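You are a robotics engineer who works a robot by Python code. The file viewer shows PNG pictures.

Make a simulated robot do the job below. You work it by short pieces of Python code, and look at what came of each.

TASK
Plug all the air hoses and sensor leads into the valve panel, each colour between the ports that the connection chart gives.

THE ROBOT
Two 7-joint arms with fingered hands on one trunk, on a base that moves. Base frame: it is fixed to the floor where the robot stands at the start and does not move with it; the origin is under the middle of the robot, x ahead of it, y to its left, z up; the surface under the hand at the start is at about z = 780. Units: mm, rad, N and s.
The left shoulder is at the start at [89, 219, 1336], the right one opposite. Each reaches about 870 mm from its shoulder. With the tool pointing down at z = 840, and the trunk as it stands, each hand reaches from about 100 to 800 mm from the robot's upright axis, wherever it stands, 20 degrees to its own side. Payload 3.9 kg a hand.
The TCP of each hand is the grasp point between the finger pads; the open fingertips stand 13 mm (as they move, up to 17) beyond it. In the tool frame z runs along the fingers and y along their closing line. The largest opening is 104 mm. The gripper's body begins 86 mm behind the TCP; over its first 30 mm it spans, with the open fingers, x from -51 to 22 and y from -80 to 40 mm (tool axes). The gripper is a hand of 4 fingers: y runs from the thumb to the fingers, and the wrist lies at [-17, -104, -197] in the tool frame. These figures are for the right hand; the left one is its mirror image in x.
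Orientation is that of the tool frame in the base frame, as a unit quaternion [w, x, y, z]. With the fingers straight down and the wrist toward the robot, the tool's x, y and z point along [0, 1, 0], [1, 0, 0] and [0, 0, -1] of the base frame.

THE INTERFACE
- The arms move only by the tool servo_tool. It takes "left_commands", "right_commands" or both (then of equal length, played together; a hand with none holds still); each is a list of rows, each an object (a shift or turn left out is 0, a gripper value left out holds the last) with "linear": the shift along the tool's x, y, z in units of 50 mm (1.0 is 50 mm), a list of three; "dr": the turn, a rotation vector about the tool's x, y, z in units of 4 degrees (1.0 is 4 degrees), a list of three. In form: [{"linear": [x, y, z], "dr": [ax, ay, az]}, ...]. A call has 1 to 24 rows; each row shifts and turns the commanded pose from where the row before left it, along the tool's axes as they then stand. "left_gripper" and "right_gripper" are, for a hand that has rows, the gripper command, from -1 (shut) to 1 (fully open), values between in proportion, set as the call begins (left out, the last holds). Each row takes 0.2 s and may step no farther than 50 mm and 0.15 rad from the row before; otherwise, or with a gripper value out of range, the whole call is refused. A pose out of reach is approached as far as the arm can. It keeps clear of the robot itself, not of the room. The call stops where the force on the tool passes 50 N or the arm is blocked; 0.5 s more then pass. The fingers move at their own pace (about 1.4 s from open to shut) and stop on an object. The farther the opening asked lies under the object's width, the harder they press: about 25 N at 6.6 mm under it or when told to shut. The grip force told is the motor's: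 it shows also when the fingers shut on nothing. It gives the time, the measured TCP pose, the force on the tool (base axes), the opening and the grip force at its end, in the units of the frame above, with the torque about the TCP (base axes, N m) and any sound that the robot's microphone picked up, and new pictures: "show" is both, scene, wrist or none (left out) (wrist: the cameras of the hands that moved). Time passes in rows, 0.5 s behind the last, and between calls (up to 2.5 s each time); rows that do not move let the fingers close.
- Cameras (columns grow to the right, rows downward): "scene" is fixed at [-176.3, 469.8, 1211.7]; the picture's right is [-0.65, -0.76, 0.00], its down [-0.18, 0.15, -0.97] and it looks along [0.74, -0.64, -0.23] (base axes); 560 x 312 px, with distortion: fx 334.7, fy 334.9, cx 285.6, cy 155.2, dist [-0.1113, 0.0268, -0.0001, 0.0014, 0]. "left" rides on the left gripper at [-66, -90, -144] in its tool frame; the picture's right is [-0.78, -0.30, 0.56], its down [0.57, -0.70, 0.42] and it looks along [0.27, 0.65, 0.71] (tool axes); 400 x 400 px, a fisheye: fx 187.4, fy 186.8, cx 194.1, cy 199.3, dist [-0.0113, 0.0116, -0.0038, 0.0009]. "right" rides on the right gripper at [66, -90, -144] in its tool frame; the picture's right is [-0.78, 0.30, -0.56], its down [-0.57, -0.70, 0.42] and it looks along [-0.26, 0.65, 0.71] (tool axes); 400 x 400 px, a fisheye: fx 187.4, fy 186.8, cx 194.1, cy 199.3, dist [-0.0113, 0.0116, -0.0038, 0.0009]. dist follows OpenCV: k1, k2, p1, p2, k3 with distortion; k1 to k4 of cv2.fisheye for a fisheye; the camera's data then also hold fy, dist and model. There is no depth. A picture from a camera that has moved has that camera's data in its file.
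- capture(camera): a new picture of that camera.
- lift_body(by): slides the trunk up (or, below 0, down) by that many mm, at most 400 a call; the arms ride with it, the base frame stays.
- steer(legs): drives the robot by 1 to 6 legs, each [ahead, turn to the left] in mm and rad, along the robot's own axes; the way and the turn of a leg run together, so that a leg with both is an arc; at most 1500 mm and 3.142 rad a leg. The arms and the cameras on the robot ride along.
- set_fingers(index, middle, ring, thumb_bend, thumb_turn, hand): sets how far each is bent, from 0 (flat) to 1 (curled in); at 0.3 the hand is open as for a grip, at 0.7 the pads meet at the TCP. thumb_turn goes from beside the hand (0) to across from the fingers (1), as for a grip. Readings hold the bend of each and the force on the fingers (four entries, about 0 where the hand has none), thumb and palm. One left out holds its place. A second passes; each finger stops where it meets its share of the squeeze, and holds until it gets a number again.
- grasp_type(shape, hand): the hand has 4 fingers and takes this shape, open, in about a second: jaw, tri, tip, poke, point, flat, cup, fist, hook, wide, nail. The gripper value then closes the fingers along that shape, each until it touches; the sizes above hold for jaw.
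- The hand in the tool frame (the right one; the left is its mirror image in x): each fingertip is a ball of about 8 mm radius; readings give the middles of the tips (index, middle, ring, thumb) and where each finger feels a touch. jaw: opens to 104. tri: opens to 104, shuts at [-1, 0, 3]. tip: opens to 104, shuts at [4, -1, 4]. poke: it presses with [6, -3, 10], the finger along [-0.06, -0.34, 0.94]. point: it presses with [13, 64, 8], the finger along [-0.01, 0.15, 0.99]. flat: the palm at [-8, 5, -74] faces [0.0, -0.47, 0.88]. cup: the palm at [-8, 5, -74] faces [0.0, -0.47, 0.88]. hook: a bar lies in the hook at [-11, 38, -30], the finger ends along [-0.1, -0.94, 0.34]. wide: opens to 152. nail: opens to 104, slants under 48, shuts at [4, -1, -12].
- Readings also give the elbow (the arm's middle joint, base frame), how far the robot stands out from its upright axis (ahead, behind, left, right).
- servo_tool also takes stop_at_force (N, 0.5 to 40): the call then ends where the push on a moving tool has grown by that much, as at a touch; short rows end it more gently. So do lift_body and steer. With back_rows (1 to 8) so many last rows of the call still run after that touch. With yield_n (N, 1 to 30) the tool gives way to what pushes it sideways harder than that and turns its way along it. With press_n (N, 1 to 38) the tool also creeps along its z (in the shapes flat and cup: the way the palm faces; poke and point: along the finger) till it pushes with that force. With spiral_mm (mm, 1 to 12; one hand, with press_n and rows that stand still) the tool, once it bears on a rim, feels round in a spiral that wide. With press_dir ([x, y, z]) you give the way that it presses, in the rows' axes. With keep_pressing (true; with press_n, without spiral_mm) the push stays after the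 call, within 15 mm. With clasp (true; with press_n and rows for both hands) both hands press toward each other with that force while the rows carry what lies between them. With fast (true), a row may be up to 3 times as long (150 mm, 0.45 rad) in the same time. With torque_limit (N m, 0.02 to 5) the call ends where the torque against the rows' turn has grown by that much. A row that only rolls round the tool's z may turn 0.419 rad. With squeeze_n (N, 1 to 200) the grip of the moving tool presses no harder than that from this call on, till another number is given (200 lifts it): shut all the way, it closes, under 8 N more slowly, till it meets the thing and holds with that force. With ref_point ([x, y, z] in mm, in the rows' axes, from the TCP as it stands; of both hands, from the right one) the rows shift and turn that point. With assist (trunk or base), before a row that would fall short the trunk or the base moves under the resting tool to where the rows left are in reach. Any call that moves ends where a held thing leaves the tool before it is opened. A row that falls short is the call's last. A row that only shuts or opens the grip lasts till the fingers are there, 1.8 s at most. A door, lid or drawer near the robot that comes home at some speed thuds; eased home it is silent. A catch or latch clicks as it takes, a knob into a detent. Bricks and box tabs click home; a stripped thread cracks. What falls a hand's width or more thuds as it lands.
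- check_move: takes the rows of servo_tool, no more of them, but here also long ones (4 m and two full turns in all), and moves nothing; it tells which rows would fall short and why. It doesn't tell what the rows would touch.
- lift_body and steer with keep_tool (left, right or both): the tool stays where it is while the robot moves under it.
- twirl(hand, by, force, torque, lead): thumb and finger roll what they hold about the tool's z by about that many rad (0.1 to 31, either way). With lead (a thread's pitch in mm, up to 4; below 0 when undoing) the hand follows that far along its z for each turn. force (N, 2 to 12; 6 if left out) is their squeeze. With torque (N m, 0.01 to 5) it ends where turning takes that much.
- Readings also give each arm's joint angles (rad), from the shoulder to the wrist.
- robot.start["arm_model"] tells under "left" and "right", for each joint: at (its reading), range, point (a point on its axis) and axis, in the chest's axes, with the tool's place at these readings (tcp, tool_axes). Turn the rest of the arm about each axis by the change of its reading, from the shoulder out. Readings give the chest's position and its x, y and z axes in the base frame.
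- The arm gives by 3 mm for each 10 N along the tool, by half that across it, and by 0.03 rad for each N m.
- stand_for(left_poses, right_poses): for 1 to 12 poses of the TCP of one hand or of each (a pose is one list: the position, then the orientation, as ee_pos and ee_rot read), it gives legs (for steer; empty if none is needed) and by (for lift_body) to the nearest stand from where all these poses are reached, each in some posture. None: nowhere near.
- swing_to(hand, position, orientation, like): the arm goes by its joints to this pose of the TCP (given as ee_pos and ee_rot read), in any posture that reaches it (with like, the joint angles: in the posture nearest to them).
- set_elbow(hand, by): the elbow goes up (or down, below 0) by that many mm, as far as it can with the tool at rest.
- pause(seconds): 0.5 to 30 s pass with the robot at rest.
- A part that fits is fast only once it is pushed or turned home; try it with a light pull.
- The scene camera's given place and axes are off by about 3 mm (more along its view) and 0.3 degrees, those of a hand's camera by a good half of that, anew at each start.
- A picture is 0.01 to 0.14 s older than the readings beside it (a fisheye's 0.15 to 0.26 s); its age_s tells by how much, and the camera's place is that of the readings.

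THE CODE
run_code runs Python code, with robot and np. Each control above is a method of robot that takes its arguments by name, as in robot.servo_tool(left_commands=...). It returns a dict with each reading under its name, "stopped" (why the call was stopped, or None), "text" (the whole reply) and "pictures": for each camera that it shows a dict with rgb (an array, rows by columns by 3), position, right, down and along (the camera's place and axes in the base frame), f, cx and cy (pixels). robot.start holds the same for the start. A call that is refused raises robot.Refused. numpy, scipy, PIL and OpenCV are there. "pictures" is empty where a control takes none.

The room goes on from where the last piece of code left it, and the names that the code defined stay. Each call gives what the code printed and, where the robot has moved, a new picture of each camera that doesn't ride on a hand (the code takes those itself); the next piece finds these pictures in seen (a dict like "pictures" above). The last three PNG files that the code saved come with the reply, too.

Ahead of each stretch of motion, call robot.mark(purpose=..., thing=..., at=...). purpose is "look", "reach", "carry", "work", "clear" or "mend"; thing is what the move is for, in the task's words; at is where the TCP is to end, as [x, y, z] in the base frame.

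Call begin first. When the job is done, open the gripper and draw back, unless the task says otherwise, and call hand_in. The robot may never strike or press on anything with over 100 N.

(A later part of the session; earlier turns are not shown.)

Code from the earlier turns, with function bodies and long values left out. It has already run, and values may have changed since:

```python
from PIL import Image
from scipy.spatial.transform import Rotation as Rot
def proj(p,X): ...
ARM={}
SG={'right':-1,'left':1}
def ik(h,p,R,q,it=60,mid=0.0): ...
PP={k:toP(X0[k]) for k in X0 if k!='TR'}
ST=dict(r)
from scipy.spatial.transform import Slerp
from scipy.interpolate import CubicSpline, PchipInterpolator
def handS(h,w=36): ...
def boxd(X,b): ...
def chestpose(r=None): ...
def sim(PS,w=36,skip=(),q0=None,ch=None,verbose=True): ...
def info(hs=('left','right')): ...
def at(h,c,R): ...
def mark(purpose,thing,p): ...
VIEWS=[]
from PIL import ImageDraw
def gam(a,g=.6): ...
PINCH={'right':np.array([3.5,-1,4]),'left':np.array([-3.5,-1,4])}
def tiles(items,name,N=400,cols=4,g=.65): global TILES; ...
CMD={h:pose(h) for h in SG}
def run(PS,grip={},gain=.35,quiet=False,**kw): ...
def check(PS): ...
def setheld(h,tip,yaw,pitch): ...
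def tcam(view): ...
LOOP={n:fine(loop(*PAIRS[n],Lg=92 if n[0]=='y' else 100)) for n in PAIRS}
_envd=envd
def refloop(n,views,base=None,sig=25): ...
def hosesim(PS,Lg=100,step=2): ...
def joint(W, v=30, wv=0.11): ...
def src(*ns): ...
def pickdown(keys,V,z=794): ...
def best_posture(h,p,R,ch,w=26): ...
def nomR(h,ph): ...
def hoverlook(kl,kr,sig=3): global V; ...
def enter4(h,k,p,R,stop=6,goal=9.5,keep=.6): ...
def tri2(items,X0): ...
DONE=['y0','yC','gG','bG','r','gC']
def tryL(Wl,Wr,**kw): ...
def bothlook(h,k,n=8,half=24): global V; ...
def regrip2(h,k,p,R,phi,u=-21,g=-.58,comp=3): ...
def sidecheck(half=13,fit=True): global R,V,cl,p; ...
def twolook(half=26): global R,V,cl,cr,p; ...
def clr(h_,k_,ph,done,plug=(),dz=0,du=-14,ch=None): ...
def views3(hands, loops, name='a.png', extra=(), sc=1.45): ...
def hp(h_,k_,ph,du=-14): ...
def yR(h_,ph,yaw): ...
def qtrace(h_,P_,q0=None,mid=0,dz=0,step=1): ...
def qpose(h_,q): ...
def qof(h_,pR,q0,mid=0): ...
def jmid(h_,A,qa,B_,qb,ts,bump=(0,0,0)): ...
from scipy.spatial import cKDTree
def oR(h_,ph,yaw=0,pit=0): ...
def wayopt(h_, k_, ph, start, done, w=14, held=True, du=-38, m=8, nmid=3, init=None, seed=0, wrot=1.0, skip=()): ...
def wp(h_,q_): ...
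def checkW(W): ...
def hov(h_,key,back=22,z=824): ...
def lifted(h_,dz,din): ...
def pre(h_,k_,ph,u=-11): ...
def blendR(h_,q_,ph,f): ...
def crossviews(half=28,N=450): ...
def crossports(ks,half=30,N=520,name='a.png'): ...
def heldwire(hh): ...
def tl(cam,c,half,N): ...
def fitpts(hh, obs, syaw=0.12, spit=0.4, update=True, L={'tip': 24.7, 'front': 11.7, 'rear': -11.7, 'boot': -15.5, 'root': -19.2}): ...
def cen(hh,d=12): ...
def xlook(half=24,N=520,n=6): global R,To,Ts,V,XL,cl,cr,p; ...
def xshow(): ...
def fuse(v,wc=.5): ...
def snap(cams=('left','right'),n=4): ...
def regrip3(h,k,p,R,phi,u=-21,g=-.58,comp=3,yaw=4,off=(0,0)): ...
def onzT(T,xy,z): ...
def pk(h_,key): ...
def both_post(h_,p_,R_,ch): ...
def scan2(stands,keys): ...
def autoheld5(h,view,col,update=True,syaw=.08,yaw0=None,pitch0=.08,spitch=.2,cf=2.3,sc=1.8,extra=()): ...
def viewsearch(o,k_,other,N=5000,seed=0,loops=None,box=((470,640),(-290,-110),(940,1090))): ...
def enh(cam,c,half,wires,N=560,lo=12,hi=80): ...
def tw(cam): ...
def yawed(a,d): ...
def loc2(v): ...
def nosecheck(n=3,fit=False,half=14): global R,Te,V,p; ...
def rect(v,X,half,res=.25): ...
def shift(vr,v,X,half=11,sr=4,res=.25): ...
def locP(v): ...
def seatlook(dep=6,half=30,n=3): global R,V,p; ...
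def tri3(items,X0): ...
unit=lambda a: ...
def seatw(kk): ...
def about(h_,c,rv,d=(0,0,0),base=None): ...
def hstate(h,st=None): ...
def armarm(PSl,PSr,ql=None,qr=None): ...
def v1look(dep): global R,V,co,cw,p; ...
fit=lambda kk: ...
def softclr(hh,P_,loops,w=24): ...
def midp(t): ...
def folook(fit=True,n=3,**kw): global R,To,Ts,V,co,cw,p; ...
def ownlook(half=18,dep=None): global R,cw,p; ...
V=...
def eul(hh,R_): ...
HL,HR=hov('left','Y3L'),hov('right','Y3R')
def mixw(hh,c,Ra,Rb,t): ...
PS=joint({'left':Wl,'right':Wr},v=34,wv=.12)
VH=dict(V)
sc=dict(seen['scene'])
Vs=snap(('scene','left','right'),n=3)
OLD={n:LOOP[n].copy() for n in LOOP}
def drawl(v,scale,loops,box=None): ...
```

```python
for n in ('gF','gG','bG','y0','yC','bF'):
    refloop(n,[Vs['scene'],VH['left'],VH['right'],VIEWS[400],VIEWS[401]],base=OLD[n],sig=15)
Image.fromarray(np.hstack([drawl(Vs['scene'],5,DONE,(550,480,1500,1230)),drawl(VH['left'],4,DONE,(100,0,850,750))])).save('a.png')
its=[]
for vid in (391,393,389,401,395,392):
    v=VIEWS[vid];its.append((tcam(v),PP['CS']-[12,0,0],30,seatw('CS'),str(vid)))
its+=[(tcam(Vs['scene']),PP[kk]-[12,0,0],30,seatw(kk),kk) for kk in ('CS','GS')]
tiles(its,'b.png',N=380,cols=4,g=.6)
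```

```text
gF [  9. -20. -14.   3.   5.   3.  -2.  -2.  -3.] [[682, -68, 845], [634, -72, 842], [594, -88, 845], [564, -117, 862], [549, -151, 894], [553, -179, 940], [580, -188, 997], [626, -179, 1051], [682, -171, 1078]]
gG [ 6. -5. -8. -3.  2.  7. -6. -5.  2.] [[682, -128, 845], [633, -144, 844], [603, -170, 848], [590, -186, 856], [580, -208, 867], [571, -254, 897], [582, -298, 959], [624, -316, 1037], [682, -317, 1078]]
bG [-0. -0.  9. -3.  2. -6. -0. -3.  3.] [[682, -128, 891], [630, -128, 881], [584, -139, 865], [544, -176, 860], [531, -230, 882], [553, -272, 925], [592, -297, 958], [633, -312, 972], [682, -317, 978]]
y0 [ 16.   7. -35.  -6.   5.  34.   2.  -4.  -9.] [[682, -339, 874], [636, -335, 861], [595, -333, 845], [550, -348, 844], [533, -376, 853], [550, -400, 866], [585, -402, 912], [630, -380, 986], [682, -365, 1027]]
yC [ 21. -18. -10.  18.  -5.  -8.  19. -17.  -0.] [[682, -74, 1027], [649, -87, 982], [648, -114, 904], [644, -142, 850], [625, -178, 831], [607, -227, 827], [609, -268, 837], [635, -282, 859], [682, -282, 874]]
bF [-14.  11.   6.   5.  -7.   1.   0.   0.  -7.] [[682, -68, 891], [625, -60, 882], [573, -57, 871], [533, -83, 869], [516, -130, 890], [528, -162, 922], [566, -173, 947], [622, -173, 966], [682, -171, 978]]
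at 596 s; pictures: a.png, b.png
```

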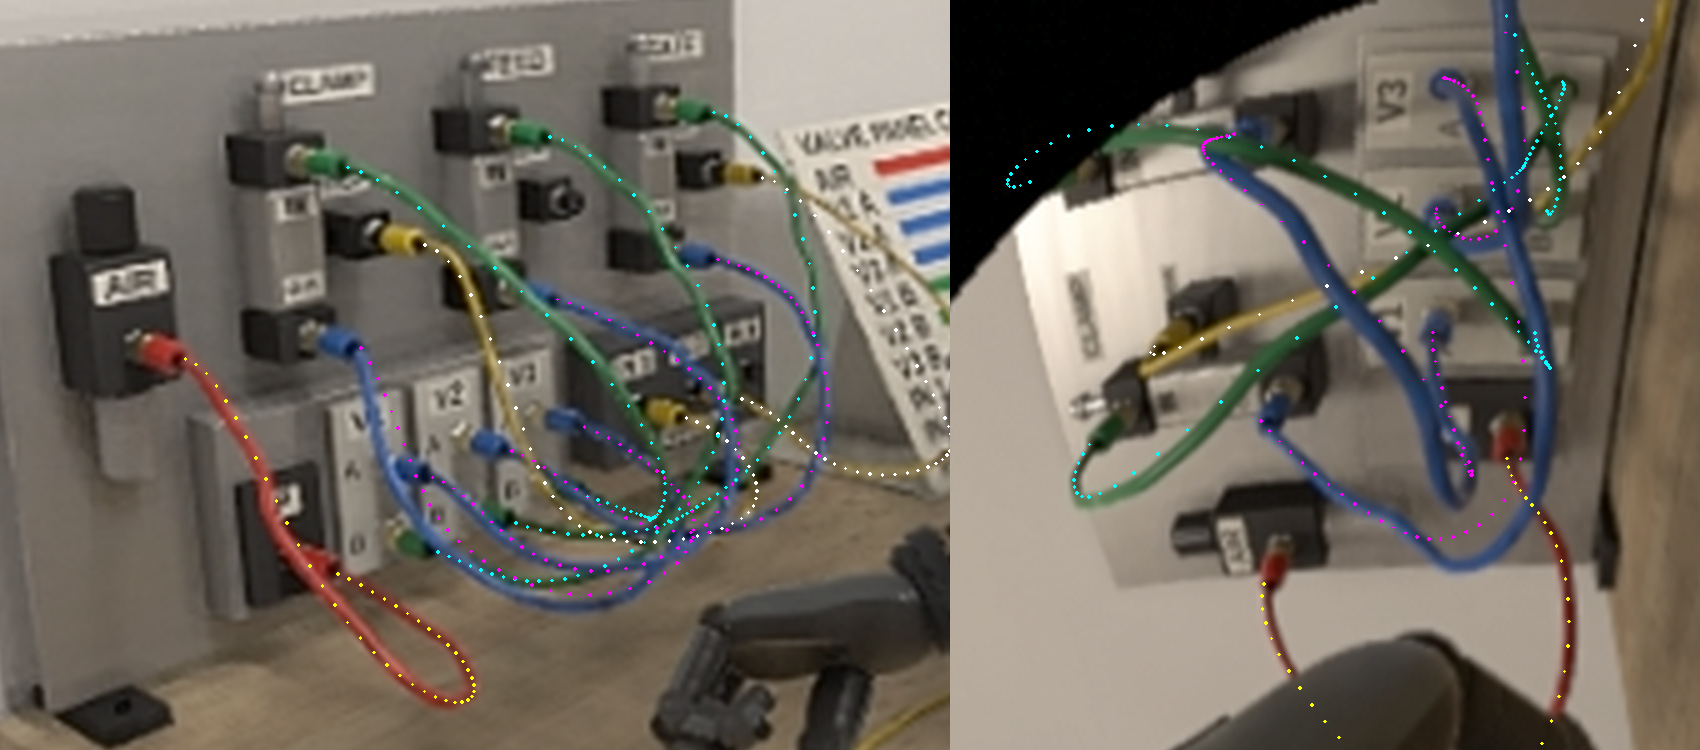

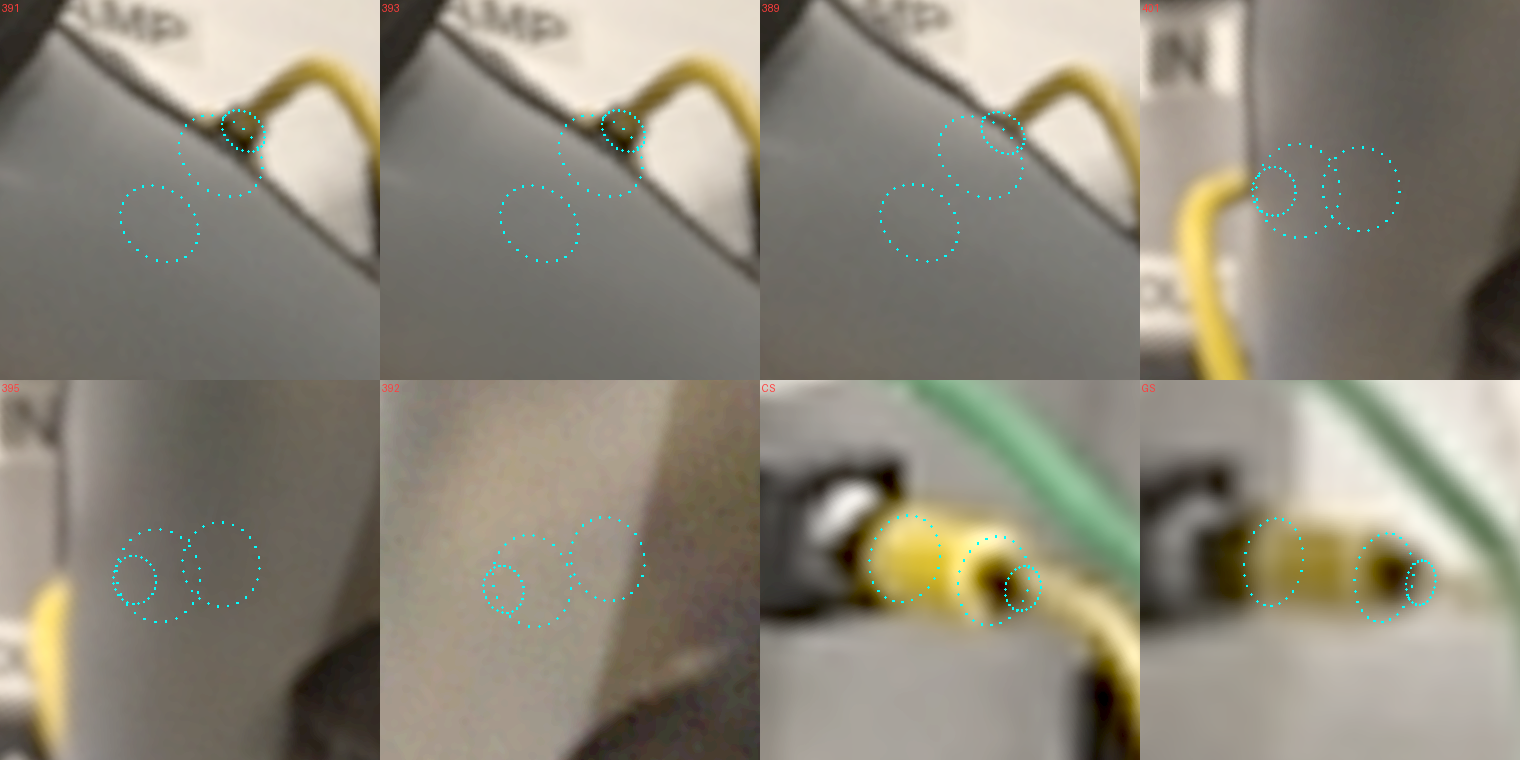

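```python
LOOP['y0']=OLD['y0'];print(LOOP['y0'][::11].round().astype(int).tolist())
for ph in (-10,-20,-30,-40): clr('left','FS',ph,DONE)
for ph in (0,10,20,30,40): clr('right','IN3',ph,DONE)
QL=wayopt('left','FS',-22,([470,-160,1010],-15,10),DONE)
QR=wayopt('right','IN3',18,([450,-440,900],12,15),DONE)
```

```text
[[682, -339, 874], [635, -336, 860], [591, -338, 843], [541, -359, 847], [518, -387, 878], [533, -404, 915], [572, -400, 959], [625, -378, 1004], [682, -365, 1027]]
FS left -10 m 0.80 chest 99 (18, 'FI') []
FS left -20 m 0.79 chest 99 (18, 'Fsens') []
FS left -30 m 0.81 chest 99 (18, 'Fsens') []
FS left -40 m 0.84 chest 99 (17, 'GI') []
IN3 right 0 m 1.03 chest 99 (17, 'IN2') []
IN3 right 10 m 1.11 chest 99 (19, 'inblk') []
IN3 right 20 m 1.13 chest 99 (19, 'inblk') []
IN3 right 30 m 1.05 chest 99 (18, 'chart') []
IN3 right 40 m 0.98 chest 99 (11, 'chart') []
FS left cost 0 [[470, -160, 1010, -15, 10, 0], [534, -196, 1021, -17, 7, 0], [583, -215, 1026, -19, 4, 0], [630, -221, 1028, -21, 2, 0], [675, -219, 1027, -22, 0, 0]] hard 25 []
IN3 right cost 0 [[450, -440, 900, 12, 15, 0], [533, -452, 885, 14, 10, 0], [591, -447, 877, 16, 5, 0], [637, -428, 874, 18, 2, 0], [675, -395, 874, 18, 0, 0]] hard 18 []
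at 596 s; pictures: none, as the robot has not moved
```

```python
phL,phR=-14,16
def carryW():
    Wl=[lifted('left',40,14),at('left',[412,-55,915],oR('left',-3,68,0)),at('left',[430,-115,985],oR('left',-8,36,0)),wp('left',[480,-170,1013,-13,12,0]),wp('left',[560,-208,1025,-16,4,0]),wp('left',[625,-219,1028,phL,1,0]),pre('left','FS',phL,-11)]
    Wr=[lifted('right',40,14),at('right',[412,-440,875],oR('right',2,70,0)),at('right',[420,-436,897],oR('right',7,42,0)),wp('right',[460,-444,900,12,18,0]),wp('right',[545,-452,885,14,10,0]),wp('right',[625,-434,876,phR,3,0]),pre('right','IN3',phR,-11)]
    return {'left':Wl,'right':Wr}
for hh in SG: setheld(hh,[27.5,0,-3],0,0)
PS=joint(carryW(),v=32,wv=.11)
q=sim(PS,w=14,skip=('FS','IN3'));check(PS)
for hh in PS: print(hh,softclr(hh,PS[hh],DONE,w=14));qtrace(hh,PS[hh],step=3)
X=hosesim(PS,Lg=92,step=3)
views3([('left',)+PS['left'][-1],('right',)+PS['right'][-1]],DONE,'a.png',extra=[X])
```

```text
left n 23 ikerr 351 margin (np.float64(0.0), 8, 4) q [ 2.29  0.21 -2.57  1.79  2.78  0.54 -1.07] [('~gF', (7.2, 18, 10)), ('table', (19.8, 0, 10)), ('FI', (33.0, 22, 13)), ('chest', (39.8, 18, 58))]
right n 23 ikerr 0 margin (np.float64(0.08), 22, 7) q [ 0.74  1.1  -1.32  1.36 -2.35 -0.43  2.92] [('~y0', (5.4, 19, 9)), ('chart', (18.5, 20, 10)), ('table', (21.1, 0, 10)), ('chest', (23.2, 9, 52))]
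arm-arm (33, 1)
check: left hand would fall short: row 9, 10, 11, 12, 13, 14, 15, 16, 17, 18, 19, 20, 21, 22 (row 9: joint 4, 5 at its end (1 is at the shoulder); short by 9.0 mm and 0.052 rad; another posture of the arm reaches the last pose; with assist the robot looks for a place from which the rows are in reach)
left {'gF': (7, 18, 10, 'at350')}
0 [410.  -9. 810.] [ 0.04  0.57 -0.87  1.96  2.42  1.71 -2.4 ] e0 m0.30 ch82
3 [412. -38. 882.] [ 0.06  0.69 -0.89  2.25  2.49  1.7  -2.6 ] e0 m0.26 ch62
6 [413. -68. 934.] [ 0.1   0.85 -0.88  2.46  2.65  1.56 -2.76] e0 m0.05 ch55
9 [ 424. -102.  974.] [ 0.1   0.92 -0.75  2.51  2.86  1.35 -3.  ] e43 m0.00 ch55
12 [ 449. -142. 1001.] [ 0.48  1.12 -0.87  2.51  2.86  1.23 -3.  ] e231 m0.00 ch81
15 [ 504. -185. 1018.] [ 1.71  1.05 -1.79  2.46  2.86  1.01 -2.5 ] e327 m0.00 ch135
18 [ 589. -214. 1027.] [ 2.56 -0.1  -2.57  2.08  2.86  0.81 -0.83] e87 m0.00 ch37
21 [ 662. -220. 1030.] [ 2.32  0.2  -2.57  1.83  2.81  0.57 -1.08] e0 m0.00 ch80
22 [ 675. -220. 1030.] [ 2.29  0.21 -2.57  1.79  2.78  0.54 -1.07] e0 m0.00 ch83
right {'y0': (5, 19, 9, 'at300')}
0 [ 420. -466.  812.] [-0.14  0.42 -0.94  1.71 -0.92 -1.7   1.02] e0 m0.31 ch84
3 [ 416. -445.  861.] [-0.17  0.53 -1.01  1.92 -0.98 -1.67  0.92] e0 m0.34 ch63
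6 [ 413. -439.  882.] [-0.21  0.73 -1.07  2.07 -1.03 -1.49  0.93] e0 m0.44 ch43
9 [ 417. -436.  895.] [-0.22  0.98 -1.09  2.17 -1.08 -1.24  1.03] e0 m0.34 ch23
12 [ 433. -439.  899.] [-0.18  1.26 -1.05  2.17 -1.22 -0.92  1.32] e0 m0.34 ch57
15 [ 483. -447.  897.] [-0.02  1.41 -1.    2.01 -1.55 -0.61  1.83] e0 m0.51 ch143
18 [ 580. -448.  880.] [ 0.35  1.32 -1.1   1.68 -2.02 -0.44  2.47] e0 m0.53 ch215
21 [ 663. -408.  876.] [ 0.7   1.14 -1.3   1.4  -2.32 -0.43  2.88] e0 m0.12 ch197
22 [ 675. -396.  877.] [ 0.74  1.1  -1.32  1.36 -2.35 -0.43  2.92] e0 m0.08 ch193
0:d422 low[383, -278, 783] 3:d374 low[359, -237, 782] 6:d344 low[357, -257, 790] 9:d320 low[338, -281, 817] 12:d299 low[337, -292, 835] 15:d283 low[380, -330, 844] 18:d273 low[471, -359, 838] 21:d242 low[544, -336, 831] 22:d233 low[554, -327, 830]
at 596 s; pictures: scene, a.png
```

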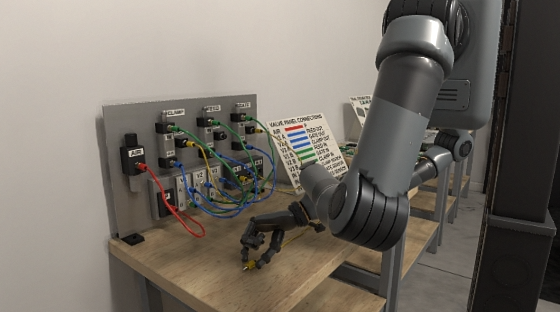

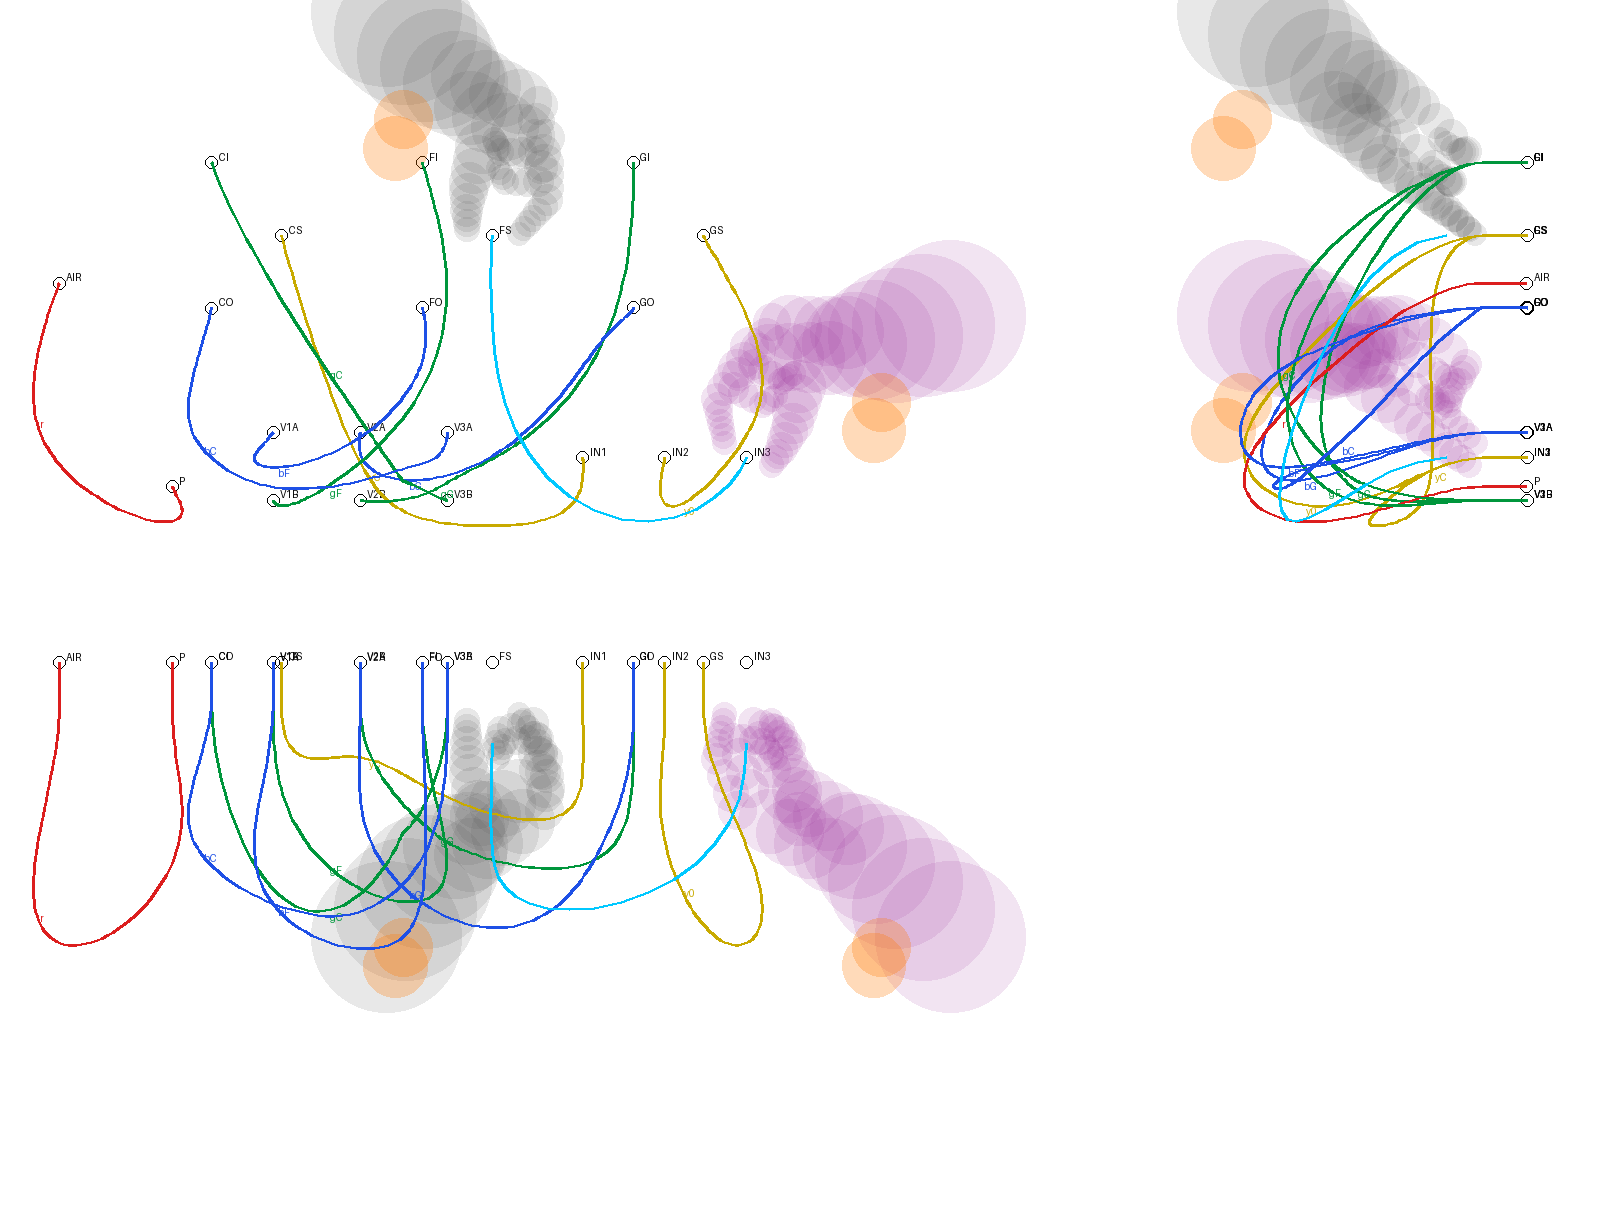

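```python
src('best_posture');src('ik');print(ARM['left']['rng'].round(2).tolist(),ARM['right']['rng'].round(2).tolist())
ch=chestpose();print(ch[0].round(),np.degrees(np.arctan2(ch[1][1,0],ch[1][0,0])))
for hh,kk,phs in (('left','FS',(-10,-25,-40)),('right','IN3',(0,16,25))):
    for ph in phs:
        p_,R_=pre(hh,kk,ph,0);o=best_posture(hh,p_,R_,ch);print(hh,ph,np.round(o[1],2),np.round(o[3],2))
for c,ph,yw in (([480,-170,1013],-13,12),([500,-130,1000],-10,0),([480,-60,950],5,0),([500,-180,1013],-25,-10)):
    p_,R_=wp('left',c+[ph,yw,0]);o=best_posture('left',p_,R_,ch);print(c,ph,yw,np.round(o[1],2),np.round(o[3],2))
qtrace('right',PS['right'],mid=.05,step=4)
```

```text
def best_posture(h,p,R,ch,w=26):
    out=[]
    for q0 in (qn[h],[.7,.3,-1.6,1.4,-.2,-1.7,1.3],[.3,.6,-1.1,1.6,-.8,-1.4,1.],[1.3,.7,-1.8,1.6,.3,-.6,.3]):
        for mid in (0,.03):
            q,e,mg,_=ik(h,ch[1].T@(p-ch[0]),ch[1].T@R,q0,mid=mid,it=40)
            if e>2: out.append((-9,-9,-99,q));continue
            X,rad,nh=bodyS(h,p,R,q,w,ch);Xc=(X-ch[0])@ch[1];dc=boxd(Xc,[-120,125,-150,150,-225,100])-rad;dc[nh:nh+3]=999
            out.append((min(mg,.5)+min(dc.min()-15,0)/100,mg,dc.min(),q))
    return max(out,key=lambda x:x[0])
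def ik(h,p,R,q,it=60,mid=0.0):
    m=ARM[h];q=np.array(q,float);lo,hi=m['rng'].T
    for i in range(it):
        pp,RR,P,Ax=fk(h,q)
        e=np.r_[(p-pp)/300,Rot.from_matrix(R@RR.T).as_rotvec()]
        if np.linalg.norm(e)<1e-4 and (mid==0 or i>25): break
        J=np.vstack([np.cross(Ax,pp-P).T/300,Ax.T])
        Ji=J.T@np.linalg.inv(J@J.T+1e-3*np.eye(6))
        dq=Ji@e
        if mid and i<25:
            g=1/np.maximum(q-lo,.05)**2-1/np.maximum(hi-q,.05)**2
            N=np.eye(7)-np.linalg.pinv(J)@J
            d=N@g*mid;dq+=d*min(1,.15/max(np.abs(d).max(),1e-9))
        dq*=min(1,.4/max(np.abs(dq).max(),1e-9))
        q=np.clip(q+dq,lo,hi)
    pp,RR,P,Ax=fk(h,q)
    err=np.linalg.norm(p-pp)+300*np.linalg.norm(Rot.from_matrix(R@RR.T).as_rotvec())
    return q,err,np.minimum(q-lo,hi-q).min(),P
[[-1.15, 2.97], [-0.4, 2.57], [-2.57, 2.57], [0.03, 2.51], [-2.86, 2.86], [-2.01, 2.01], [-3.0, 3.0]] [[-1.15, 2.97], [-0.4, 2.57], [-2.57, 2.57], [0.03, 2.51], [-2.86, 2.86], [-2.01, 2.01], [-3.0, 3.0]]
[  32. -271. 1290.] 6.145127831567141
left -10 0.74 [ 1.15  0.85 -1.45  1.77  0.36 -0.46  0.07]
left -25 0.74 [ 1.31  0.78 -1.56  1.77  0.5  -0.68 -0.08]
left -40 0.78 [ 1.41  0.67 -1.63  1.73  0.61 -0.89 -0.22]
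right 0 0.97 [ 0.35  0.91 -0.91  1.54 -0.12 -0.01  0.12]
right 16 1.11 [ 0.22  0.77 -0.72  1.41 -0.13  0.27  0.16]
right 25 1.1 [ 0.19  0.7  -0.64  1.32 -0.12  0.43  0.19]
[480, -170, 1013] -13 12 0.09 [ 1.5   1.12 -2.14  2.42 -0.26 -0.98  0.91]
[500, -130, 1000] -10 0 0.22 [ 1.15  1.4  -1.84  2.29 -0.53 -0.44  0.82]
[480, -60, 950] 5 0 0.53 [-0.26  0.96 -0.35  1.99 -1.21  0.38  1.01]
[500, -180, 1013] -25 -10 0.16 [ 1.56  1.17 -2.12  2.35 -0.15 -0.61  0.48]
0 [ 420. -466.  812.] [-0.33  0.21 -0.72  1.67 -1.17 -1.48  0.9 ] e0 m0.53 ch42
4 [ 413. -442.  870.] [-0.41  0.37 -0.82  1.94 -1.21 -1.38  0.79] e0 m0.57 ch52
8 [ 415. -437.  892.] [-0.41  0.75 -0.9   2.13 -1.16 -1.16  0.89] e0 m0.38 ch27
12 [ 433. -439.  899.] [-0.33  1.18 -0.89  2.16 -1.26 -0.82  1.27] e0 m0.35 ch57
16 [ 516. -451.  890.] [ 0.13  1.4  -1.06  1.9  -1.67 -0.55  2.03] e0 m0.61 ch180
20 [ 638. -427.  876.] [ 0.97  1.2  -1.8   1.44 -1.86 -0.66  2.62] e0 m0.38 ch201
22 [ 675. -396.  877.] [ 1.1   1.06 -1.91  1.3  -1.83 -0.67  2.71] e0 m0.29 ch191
at 596 s; pictures: none, as the robot has not moved
```

```python
import time
def trace(hh,P_,q0,mid=.004):
    ch=chestpose();q=np.array(q0,float);Qs=[q];E=[];C=[]
    for p_,R_ in P_:
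        q,e,mg,_=ik(hh,ch[1].T@(p_-ch[0]),ch[1].T@R_,q,it=8,mid=0);Qs.append(q);E.append(e)
    return np.array(Qs),np.array(E)
def mkpath(hh,start,X,end,n=22):
    Wp=[start,(start[0]+[3,-SG[hh]*12,35],start[1])]+[wp(hh,x) for x in X]+[end]
    d=np.array([max(np.linalg.norm(Wp[i+1][0]-Wp[i][0])/32,Rot.from_matrix(Wp[i][1].T@Wp[i+1][1]).magnitude()/.11,.8) for i in range(len(Wp)-1)])
    t=np.r_[0,np.cumsum(d)];w_=np.ones(n);w_[0]=w_[-1]=.5;tt=np.minimum(np.cumsum(w_)/w_.sum()*t[-1],t[-1])
    return list(zip(PchipInterpolator(t,np.array([x[0] for x in Wp]),axis=0)(tt),Slerp(t,Rot.from_matrix(np.array([x[1] for x in Wp])))(tt).as_matrix())),t[-1]
Lall=np.vstack([LOOP[n] for n in DONE]);tree=cKDTree(Lall)
def pathcost(hh,kk,X,end,verbose=False):
    P_,T=mkpath(hh,CMD[hh],X,end);Qs,E=trace(hh,P_,ST[hh+'_joint angles']);rng=ARM[hh]['rng']
    mg=np.minimum(Qs-rng[:,0],rng[:,1]-Qs).min(1);dq=np.abs(np.diff(Qs,axis=0)).max(1)
    s=HS[hh];Xs=np.vstack([s[:,:3]@R_.T+p_ for p_,R_ in P_[3:]]);rr=np.tile(s[:,3],len(P_)-3)
    soft=(tree.query(Xs)[0]-rr-3).reshape(len(P_)-3,-1).min(1);hard=np.min(list(_envd(Xs,rr,(kk,)).values()),axis=0).reshape(len(P_)-3,-1).min(1)
    ch=chestpose();Xc=(Xs-ch[0])@ch[1];dc=(boxd(Xc,[-120,125,-150,150,-225,100])-rr).reshape(len(P_)-3,-1).min(1)
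    c=T*.25+(np.maximum(.2-mg,0)**2).sum()*150+np.maximum(.7-mg[-1],0)**2*25+(np.maximum(dq-.3,0)**2).sum()*40+np.minimum(E,50).sum()*.2+(np.maximum(7-soft,0)**2).sum()*.03+(np.maximum(14-hard,0)**2).sum()*.05+(np.maximum(25-dc,0)**2).sum()*.01
    if verbose: print('cost %.1f T %.1f minmg %.2f endmg %.2f dq %.2f soft %.0f hard %.0f chest %.0f'%(c,T,mg.min(),mg[-1],dq.max(),soft.min(),hard.min(),dc.min()),Qs[-1].round(2),np.round(X).astype(int).tolist())
    return c
HS={}
for hh in SG:
    s=handS(hh,14);n_=nomR(hh,0).T@np.array([1.,0,0]);HS[hh]=np.vstack([s]+[np.r_[PINCH[hh]+n_*t,r_] for t,r_ in ((20,4),(8,7),(-8,7))])
def opt(hh,kk,X0,end,secs=25,seed=0):
    rg=np.random.default_rng(seed);X=np.array(X0,float);c=pathcost(hh,kk,X,end);t0=time.time();sg=1.
    while time.time()-t0<secs:
        D=rg.normal(size=X.shape)*[10,12,12,4,5,3]*sg*(rg.random(X.shape)<.3);D[:,5]-=X[:,5]*.1
        c2=pathcost(hh,kk,X+D,end)
        if c2<c: X,c=X+D,c2;sg=min(sg*1.3,1.5)
        else: sg=max(sg*.97,.3)
    pathcost(hh,kk,X,end,True);return X
XL=opt('left','FS',[[430,-25,885,4,45,0],[480,-45,925,8,3,0],[490,-130,990,-5,-5,0],[560,-208,1025,-14,0,0]],pre('left','FS',-15,-11))
XR=opt('right','IN3',[[415,-440,880,2,60,0],[450,-444,900,3,22,0],[545,-455,880,5,10,0],[625,-434,872,5,3,0]],pre('right','IN3',5,-11))
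```

```text
cost 7.4 T 29.5 minmg 0.25 endmg 0.69 dq 0.33 soft 12 hard 15 chest 123 [ 0.74  0.59 -0.93  1.82  0.48 -0.84 -0.57] [[465, -115, 806, 0, 35, 0], [455, -68, 886, 9, 7, 0], [481, -140, 943, 19, -12, -1], [599, -266, 1001, -7, -33, -1]]
cost 8.5 T 20.0 minmg 0.29 endmg 0.38 dq 0.20 soft 1 hard 14 chest 68 [ 0.9   1.13 -1.51  1.42 -2.07 -0.3   2.62] [[414, -370, 870, 16, 53, -6], [464, -487, 865, 11, 27, -4], [559, -465, 850, 8, 15, -4], [622, -426, 821, 6, 8, -2]]
at 596 s; pictures: none, as the robot has not moved
```

```python
candsL=[[[440,-45,860,3,45,0],[472,-70,908,9,5,0],[485,-150,975,5,-10,0],[570,-220,1018,-10,-8,0]],
        [[440,-50,860,3,45,0],[470,-80,905,9,8,0],[485,-155,965,10,-8,0],[575,-228,1015,-5,-14,0]],
        [[440,-60,855,3,45,0],[470,-100,900,9,10,0],[487,-175,965,8,-6,0],[575,-232,1015,-5,-10,0]],
        [[440,-40,865,3,45,0],[475,-60,920,6,0,0],[495,-140,995,-5,-10,0],[575,-215,1025,-13,-6,0]]]
for X in candsL:
    for ph in (-12,-20):
        pathcost('left','FS',np.array(X,float),pre('left','FS',ph,-11),True)
    P_,T=mkpath('left',CMD['left'],X,pre('left','FS',-12,-11),23);checkW({'left':P_})
candsR=[[[415,-440,870,4,62,0],[455,-452,880,8,26,0],[545,-458,872,10,10,0],[625,-434,868,9,3,0]],
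        [[415,-440,870,4,62,-3],[455,-455,875,10,26,-6],[545,-460,865,12,12,-6],[625,-432,862,9,4,-3]],
        [[415,-440,870,4,62,3],[455,-455,875,10,26,6],[545,-460,865,12,12,6],[625,-432,862,9,4,3]]]
for X in candsR:
    for ph in (0,8,16): pathcost('right','IN3',np.array(X,float),pre('right','IN3',ph,-11),True)
    P_,T=mkpath('right',CMD['right'],X,pre('right','IN3',8,-11),18)
    e_=P_[-1];tc=PP['IN3'];checkW({'right':P_+[about('right',tc,rv,(20,0,0),base=e_) for rv in ([0,0,0],[0,0,-15],[0,-8,-15],[0,8,-15],[0,8,10],[0,-8,10])]})
```

```text
cost 81.1 T 25.4 minmg 0.00 endmg 0.00 dq 0.47 soft 7 hard 29 chest 90 [ 2.18  0.42 -2.41  1.78  2.86  0.45 -1.39] [[440, -45, 860, 3, 45, 0], [472, -70, 908, 9, 5, 0], [485, -150, 975, 5, -10, 0], [570, -220, 1018, -10, -8, 0]]
cost 87.8 T 25.4 minmg 0.00 endmg 0.00 dq 0.47 soft 8 hard 29 chest 90 [ 2.33  0.15 -2.57  1.75  2.86  0.46 -1.16] [[440, -45, 860, 3, 45, 0], [472, -70, 908, 9, 5, 0], [485, -150, 975, 5, -10, 0], [570, -220, 1018, -10, -8, 0]]
every row is in reach
cost 69.1 T 24.8 minmg 0.00 endmg 0.00 dq 0.41 soft 10 hard 29 chest 90 [ 2.17  0.43 -2.39  1.77  2.86  0.44 -1.42] [[440, -50, 860, 3, 45, 0], [470, -80, 905, 9, 8, 0], [485, -155, 965, 10, -8, 0], [575, -228, 1015, -5, -14, 0]]
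cost 74.1 T 24.9 minmg 0.00 endmg 0.00 dq 0.41 soft 12 hard 29 chest 90 [ 2.32  0.17 -2.56  1.75  2.86  0.45 -1.2 ] [[440, -50, 860, 3, 45, 0], [470, -80, 905, 9, 8, 0], [485, -155, 965, 10, -8, 0], [575, -228, 1015, -5, -14, 0]]
every row is in reach
cost 83.0 T 24.3 minmg 0.00 endmg 0.00 dq 0.42 soft 10 hard 29 chest 91 [ 2.18  0.43 -2.4   1.77  2.86  0.45 -1.4 ] [[440, -60, 855, 3, 45, 0], [470, -100, 900, 9, 10, 0], [487, -175, 965, 8, -6, 0], [575, -232, 1015, -5, -10, 0]]
cost 88.5 T 24.3 minmg 0.00 endmg 0.00 dq 0.42 soft 16 hard 29 chest 91 [ 2.33  0.16 -2.56  1.75  2.86  0.46 -1.18] [[440, -60, 855, 3, 45, 0], [470, -100, 900, 9, 10, 0], [487, -175, 965, 8, -6, 0], [575, -232, 1015, -5, -10, 0]]
every row is in reach
cost 91.1 T 26.1 minmg 0.00 endmg 0.00 dq 0.53 soft 7 hard 29 chest 89 [ 2.19  0.41 -2.42  1.78  2.86  0.46 -1.36] [[440, -40, 865, 3, 45, 0], [475, -60, 920, 6, 0, 0], [495, -140, 995, -5, -10, 0], [575, -215, 1025, -13, -6, 0]]
cost 99.1 T 26.1 minmg 0.00 endmg 0.00 dq 0.53 soft 7 hard 29 chest 89 [ 2.33  0.14 -2.57  1.75  2.86  0.46 -1.15] [[440, -40, 865, 3, 45, 0], [475, -60, 920, 6, 0, 0], [495, -140, 995, -5, -10, 0], [575, -215, 1025, -13, -6, 0]]
every row is in reach
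cost 14.5 T 18.7 minmg 0.29 endmg 0.36 dq 0.29 soft -2 hard 19 chest 40 [ 0.8   1.13 -1.33  1.47 -2.23 -0.13  2.64] [[415, -440, 870, 4, 62, 0], [455, -452, 880, 8, 26, 0], [545, -458, 872, 10, 10, 0], [625, -434, 868, 9, 3, 0]]
cost 12.6 T 18.7 minmg 0.22 endmg 0.22 dq 0.29 soft 1 hard 19 chest 40 [ 0.8   1.12 -1.36  1.42 -2.27 -0.29  2.78] [[415, -440, 870, 4, 62, 0], [455, -452, 880, 8, 26, 0], [545, -458, 872, 10, 10, 0], [625, -434, 868, 9, 3, 0]]
cost 15.9 T 18.7 minmg 0.11 endmg 0.11 dq 0.29 soft 1 hard 18 chest 40 [ 0.77  1.1  -1.37  1.35 -2.29 -0.45  2.89] [[415, -440, 870, 4, 62, 0], [455, -452, 880, 8, 26, 0], [545, -458, 872, 10, 10, 0], [625, -434, 868, 9, 3, 0]]
every row is in reach
cost 13.5 T 18.9 minmg 0.29 endmg 0.43 dq 0.21 soft -2 hard 19 chest 49 [ 0.83  1.13 -1.38  1.46 -2.13 -0.16  2.57] [[415, -440, 870, 4, 62, -3], [455, -455, 875, 10, 26, -6], [545, -460, 865, 12, 12, -6], [625, -432, 862, 9, 4, -3]]
cost 11.6 T 18.9 minmg 0.26 endmg 0.26 dq 0.21 soft 2 hard 20 chest 49 [ 0.83  1.12 -1.42  1.41 -2.2  -0.32  2.74] [[415, -440, 870, 4, 62, -3], [455, -455, 875, 10, 26, -6], [545, -460, 865, 12, 12, -6], [625, -432, 862, 9, 4, -3]]
cost 14.2 T 18.9 minmg 0.14 endmg 0.14 dq 0.21 soft 2 hard 19 chest 49 [ 0.81  1.1  -1.43  1.34 -2.23 -0.47  2.86] [[415, -440, 870, 4, 62, -3], [455, -455, 875, 10, 26, -6], [545, -460, 865, 12, 12, -6], [625, -432, 862, 9, 4, -3]]
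every row is in reach
cost 14.6 T 18.7 minmg 0.29 endmg 0.32 dq 0.31 soft -2 hard 20 chest 39 [ 0.79  1.12 -1.31  1.47 -2.27 -0.12  2.68] [[415, -440, 870, 4, 62, 3], [455, -455, 875, 10, 26, 6], [545, -460, 865, 12, 12, 6], [625, -432, 862, 9, 4, 3]]
cost 12.6 T 18.7 minmg 0.20 endmg 0.20 dq 0.31 soft 3 hard 20 chest 39 [ 0.78  1.12 -1.34  1.42 -2.31 -0.28  2.81] [[415, -440, 870, 4, 62, 3], [455, -455, 875, 10, 26, 6], [545, -460, 865, 12, 12, 6], [625, -432, 862, 9, 4, 3]]
cost 16.8 T 18.7 minmg 0.10 endmg 0.10 dq 0.31 soft 3 hard 20 chest 39 [ 0.76  1.1  -1.34  1.35 -2.32 -0.44  2.91] [[415, -440, 870, 4, 62, 3], [455, -455, 875, 10, 26, 6], [545, -460, 865, 12, 12, 6], [625, -432, 862, 9, 4, 3]]
every row is in reach
at 596 s; pictures: scene
```

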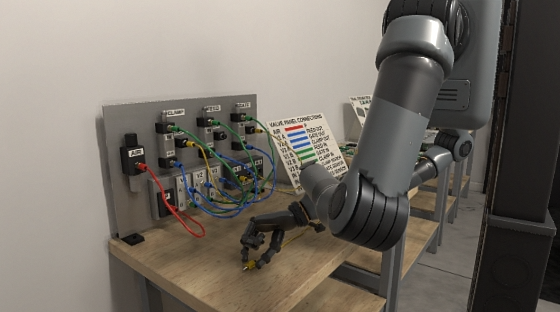

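```python
def bvec(hh,X,end,n=22):
    P_,T=mkpath(hh,CMD[hh],X,end,n);Qs,E=trace(hh,P_,ST[hh+'_joint angles']);return (Qs[:,5:6]*np.c_[np.cos(Qs[:,4]),np.sin(Qs[:,4])]),Qs
endL=pre('left','FS',-15,-11)
for X in ([[445,-45,850,3,45,0],[480,-70,890,9,0,0],[487,-145,960,10,-16,0],[575,-228,1015,-5,-16,0]],
          [[445,-45,850,3,45,6],[478,-75,900,9,0,12],[487,-150,970,5,-16,8],[575,-225,1018,-10,-12,2]],
          [[445,-45,850,3,45,-6],[478,-75,900,9,0,-12],[487,-150,970,5,-16,-8],[575,-225,1018,-10,-12,-2]],
          [[445,-55,855,6,45,-8],[475,-95,905,12,0,-16],[490,-165,975,8,-16,-12],[580,-225,1018,-8,-12,-4]],
          [[445,-55,855,6,45,8],[475,-95,905,12,0,16],[490,-165,975,8,-16,12],[580,-225,1018,-8,-12,4]]):
    pathcost('left','FS',np.array(X,float),endL,True);b,Qs=bvec('left',X,endL);print('   ',b[6::2].round(2).tolist())
```

```text
cost 54.8 T 26.5 minmg 0.00 endmg 0.00 dq 0.68 soft 11 hard 29 chest 99 [ 2.23  0.34 -2.46  1.77  2.86  0.45 -1.34] [[445, -45, 850, 3, 45, 0], [480, -70, 890, 9, 0, 0], [487, -145, 960, 10, -16, 0], [575, -228, 1015, -5, -16, 0]]
    [[-0.98, 0.73], [-0.76, 0.54], [-0.47, 0.37], [-0.16, 0.18], [0.06, -0.09], [0.02, -0.03], [-0.24, 0.12], [-0.35, 0.1], [-0.43, 0.12]]
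cost 111.2 T 26.1 minmg 0.00 endmg 0.00 dq 0.31 soft 11 hard 29 chest 99 [ 2.24  0.32 -2.47  1.77  2.86  0.46 -1.32] [[445, -45, 850, 3, 45, 6], [478, -75, 900, 9, 0, 12], [487, -150, 970, 5, -16, 8], [575, -225, 1018, -10, -12, 2]]
    [[-1.03, 0.59], [-0.79, 0.37], [-0.51, 0.15], [-0.2, 0.06], [0.02, -0.01], [0.0, -0.0], [-0.31, 0.09], [-0.42, 0.12], [-0.44, 0.13]]
cost 7.4 T 26.5 minmg 0.18 endmg 0.71 dq 0.43 soft 10 hard 29 chest 103 [ 0.59  0.4  -0.72  1.8   0.43 -0.96 -0.82] [[445, -45, 850, 3, 45, -6], [478, -75, 900, 9, 0, -12], [487, -150, 970, 5, -16, -8], [575, -225, 1018, -10, -12, -2]]
    [[-0.93, 0.87], [-0.7, 0.73], [-0.42, 0.6], [-0.12, 0.46], [0.08, 0.33], [-0.04, -0.12], [-0.57, -0.44], [-0.8, -0.45], [-0.88, -0.41]]
cost 78.9 T 26.3 minmg 0.00 endmg 0.00 dq 0.95 soft 9 hard 29 chest 102 [ 2.23  0.34 -2.46  1.77  2.86  0.45 -1.34] [[445, -55, 855, 6, 45, -8], [475, -95, 905, 12, 0, -16], [490, -165, 975, 8, -16, -12], [580, -225, 1018, -8, -12, -4]]
    [[-0.89, 0.95], [-0.66, 0.85], [-0.39, 0.73], [-0.1, 0.6], [0.14, 0.48], [0.05, 0.21], [-0.31, 0.12], [-0.44, 0.13], [-0.43, 0.12]]
cost 112.0 T 25.7 minmg 0.00 endmg 0.00 dq 0.27 soft 10 hard 29 chest 95 [ 2.24  0.33 -2.47  1.77  2.86  0.46 -1.32] [[445, -55, 855, 6, 45, 8], [475, -95, 905, 12, 0, 16], [490, -165, 975, 8, -16, 12], [580, -225, 1018, -8, -12, 4]]
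    [[-1.03, 0.6], [-0.8, 0.38], [-0.54, 0.16], [-0.26, 0.07], [-0.01, 0.0], [0.04, -0.01], [-0.24, 0.07], [-0.37, 0.11], [-0.44, 0.13]]
at 596 s; pictures: none, as the robot has not moved
```

```python
def testbranch(P_):
    e_=P_[-1];tc=e_[0]
    ex=[about('left',tc,rv,(-30,0,0),base=e_) for rv in ([25,0,0],[50,0,0],[50,-20,0])]
    checkW({'left':P_+ex})
cands={'c1':[[445,-45,850,3,45,0],[480,-70,890,9,0,0],[487,-145,960,10,-16,0],[575,-228,1015,-5,-16,0]],
 'c3':[[445,-45,850,3,45,-6],[478,-75,900,9,0,-12],[487,-150,970,5,-16,-8],[575,-225,1018,-10,-12,-2]],
 'c5':[[445,-55,855,6,45,8],[475,-95,905,12,0,16],[490,-165,975,8,-16,12],[580,-225,1018,-8,-12,4]],
 'opt':XL}
for nme,X in cands.items():
    P_,T=mkpath('left',CMD['left'],np.array(X,float),endL,21);print(nme,end=' ');testbranch(P_)
A=(CMD['left'][0]+[3,-12,35],CMD['left'][1]);qa=qof('left',A,ST['left_joint angles'])
for B_,qb in ((wp('left',[520,-200,1015,-15,-8,0]),[.5,.6,-.8,2.25,.3,-.8,-.6]),(wp('left',[500,-170,1000,-5,-12,0]),[.2,.7,-.5,2.25,.6,-.6,-.9]),(wp('left',[500,-170,1000,-5,-12,0]),[.8,1.1,-1.2,2.25,.3,-.3,-.2])):
    qb=qof('left',B_,qb);print('qb',qb.round(2))
    for p_,R_ in jmid('left',A,qa,B_,qb,np.linspace(0,1,7)): print('  ',(p_+R_@PINCH['left']).round(),eul('left',R_))
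```

```text
c1 every row is in reach
c3 every row is in reach
c5 left hand would fall short: row 22, 23, 24 (row 22: the arm would meet the robot's body; short by 27.0 mm and 0.401 rad; another posture of the arm reaches the last pose; with assist the robot looks for a place from which the rows are in reach)
opt every row is in reach
qb [ 0.33  0.82 -0.87  2.34  0.37 -0.88 -0.66]
   [411. -16. 830.] [-1.3 92.4  0. ]
   [538. -63. 927.] [32.4 70.8 -0.4]
   [ 583. -154. 1035.] [ 50.6  44.5 -11.8]
   [ 560. -249. 1089.] [ 46.8  15.4 -23.6]
   [ 520. -299. 1074.] [ 26.6 -11.5 -22.3]
   [ 506. -280. 1031.] [  4.8 -20.5  -9.4]
   [ 520. -200. 1015.] [-15.  -8.   0.]
qb [ 0.08  0.88 -0.64  2.38  0.72 -0.68 -0.97]
   [411. -16. 830.] [-1.3 92.4  0. ]
   [522. -40. 909.] [27.6 74.7  0.5]
   [ 575.  -99. 1003.] [45.5 52.8 -8. ]
   [ 573. -171. 1065.] [ 47.2  28.8 -18.9]
   [ 542. -223. 1071.] [ 33.5   3.9 -22.3]
   [ 513. -225. 1036.] [ 14.1 -12.5 -13.6]
   [ 500. -170. 1000.] [ -5. -12.   0.]
qb [ 0.53  1.26 -1.17  2.33  0.2  -0.3  -0.17]
   [411. -16. 830.] [-1.3 92.4  0. ]
   [531. -35. 929.] [34.7 74.2 -2.5]
   [ 576. -110. 1035.] [ 54.5  48.4 -13.5]
   [ 554. -198. 1085.] [ 51.8  17.8 -24. ]
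   [ 510. -247. 1067.] [ 33.1 -10.4 -21.4]
   [ 488. -234. 1021.] [ 13.2 -21.   -8.2]
   [ 500. -170. 1000.] [ -5. -12.  -0.]
at 596 s; pictures: scene
```

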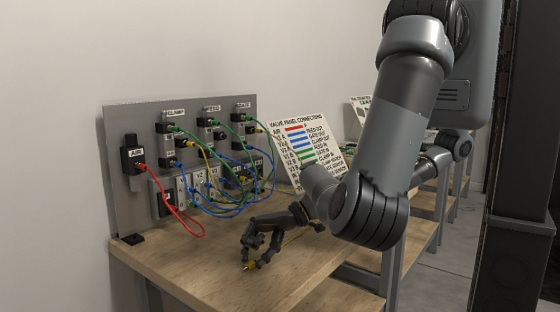

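```python
phL,phR=-15,8
def carryW():
    Wl=[lifted('left',32,14),wp('left',[445,-50,852,3,46,-3]),wp('left',[479,-76,896,9,1,-6]),wp('left',[487,-148,966,7,-15,-4]),wp('left',[565,-220,1015,-7,-12,-1]),wp('left',[628,-222,1027,-13,-4,0]),pre('left','FS',phL,-11)]
    Wr=[lifted('right',32,14),wp('right',[416,-430,852,2,68,0]),wp('right',[424,-422,873,6,45,-2]),wp('right',[468,-448,878,10,22,-4]),wp('right',[560,-458,866,12,10,-4]),wp('right',[626,-433,865,10,3,-2]),pre('right','IN3',phR,-11)]
    return {'left':Wl,'right':Wr}
PS=joint(carryW(),v=32,wv=.115);print(len(PS['left']))
q=sim(PS,w=14,skip=('FS','IN3'))
for hh in PS: print(hh,softclr(hh,PS[hh],DONE,w=14))
X=hosesim(PS,Lg=92,step=3)
n=len(PS['left']);idx=np.unique(np.linspace(0,n-1,21).round().astype(int));testbranch([PS['left'][i] for i in idx]);checkW({hh:[PS[hh][i] for i in idx] for hh in PS})
```

```text
28
left n 28 ikerr 0 margin (np.float64(0.19), 19, 4) q [ 0.61  0.44 -0.76  1.81  0.45 -0.94 -0.77] [('~gF', (8.3, 24, 12)), ('table', (21.5, 0, 10)), ('FI', (33.0, 27, 13)), ('~bF', (37.7, 15, 0))]
right n 28 ikerr 0 margin (np.float64(0.24), 27, 7) q [ 0.82  1.12 -1.4   1.41 -2.23 -0.31  2.76] [('~y0', (2.5, 24, 9)), ('chart', (18.0, 25, 11)), ('table', (21.4, 0, 10)), ('IN2', (26.6, 27, 1))]
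arm-arm (33, 1)
left {'gF': (8, 24, 12, 'at360')}
right {'y0': (3, 24, 9, 'at290')}
0:d419 low[377, -199, 783] 3:d378 low[336, -238, 782] 6:d359 low[325, -232, 782] 9:d348 low[329, -227, 782] 12:d343 low[347, -222, 782] 15:d337 low[365, -220, 788] 18:d315 low[375, -290, 817] 21:d284 low[423, -335, 823] 24:d272 low[501, -353, 828] 27:d233 low[554, -327, 830] 27:d233 low[554, -327, 830]
every row is in reach
every row is in reach
at 596 s; pictures: scene
```

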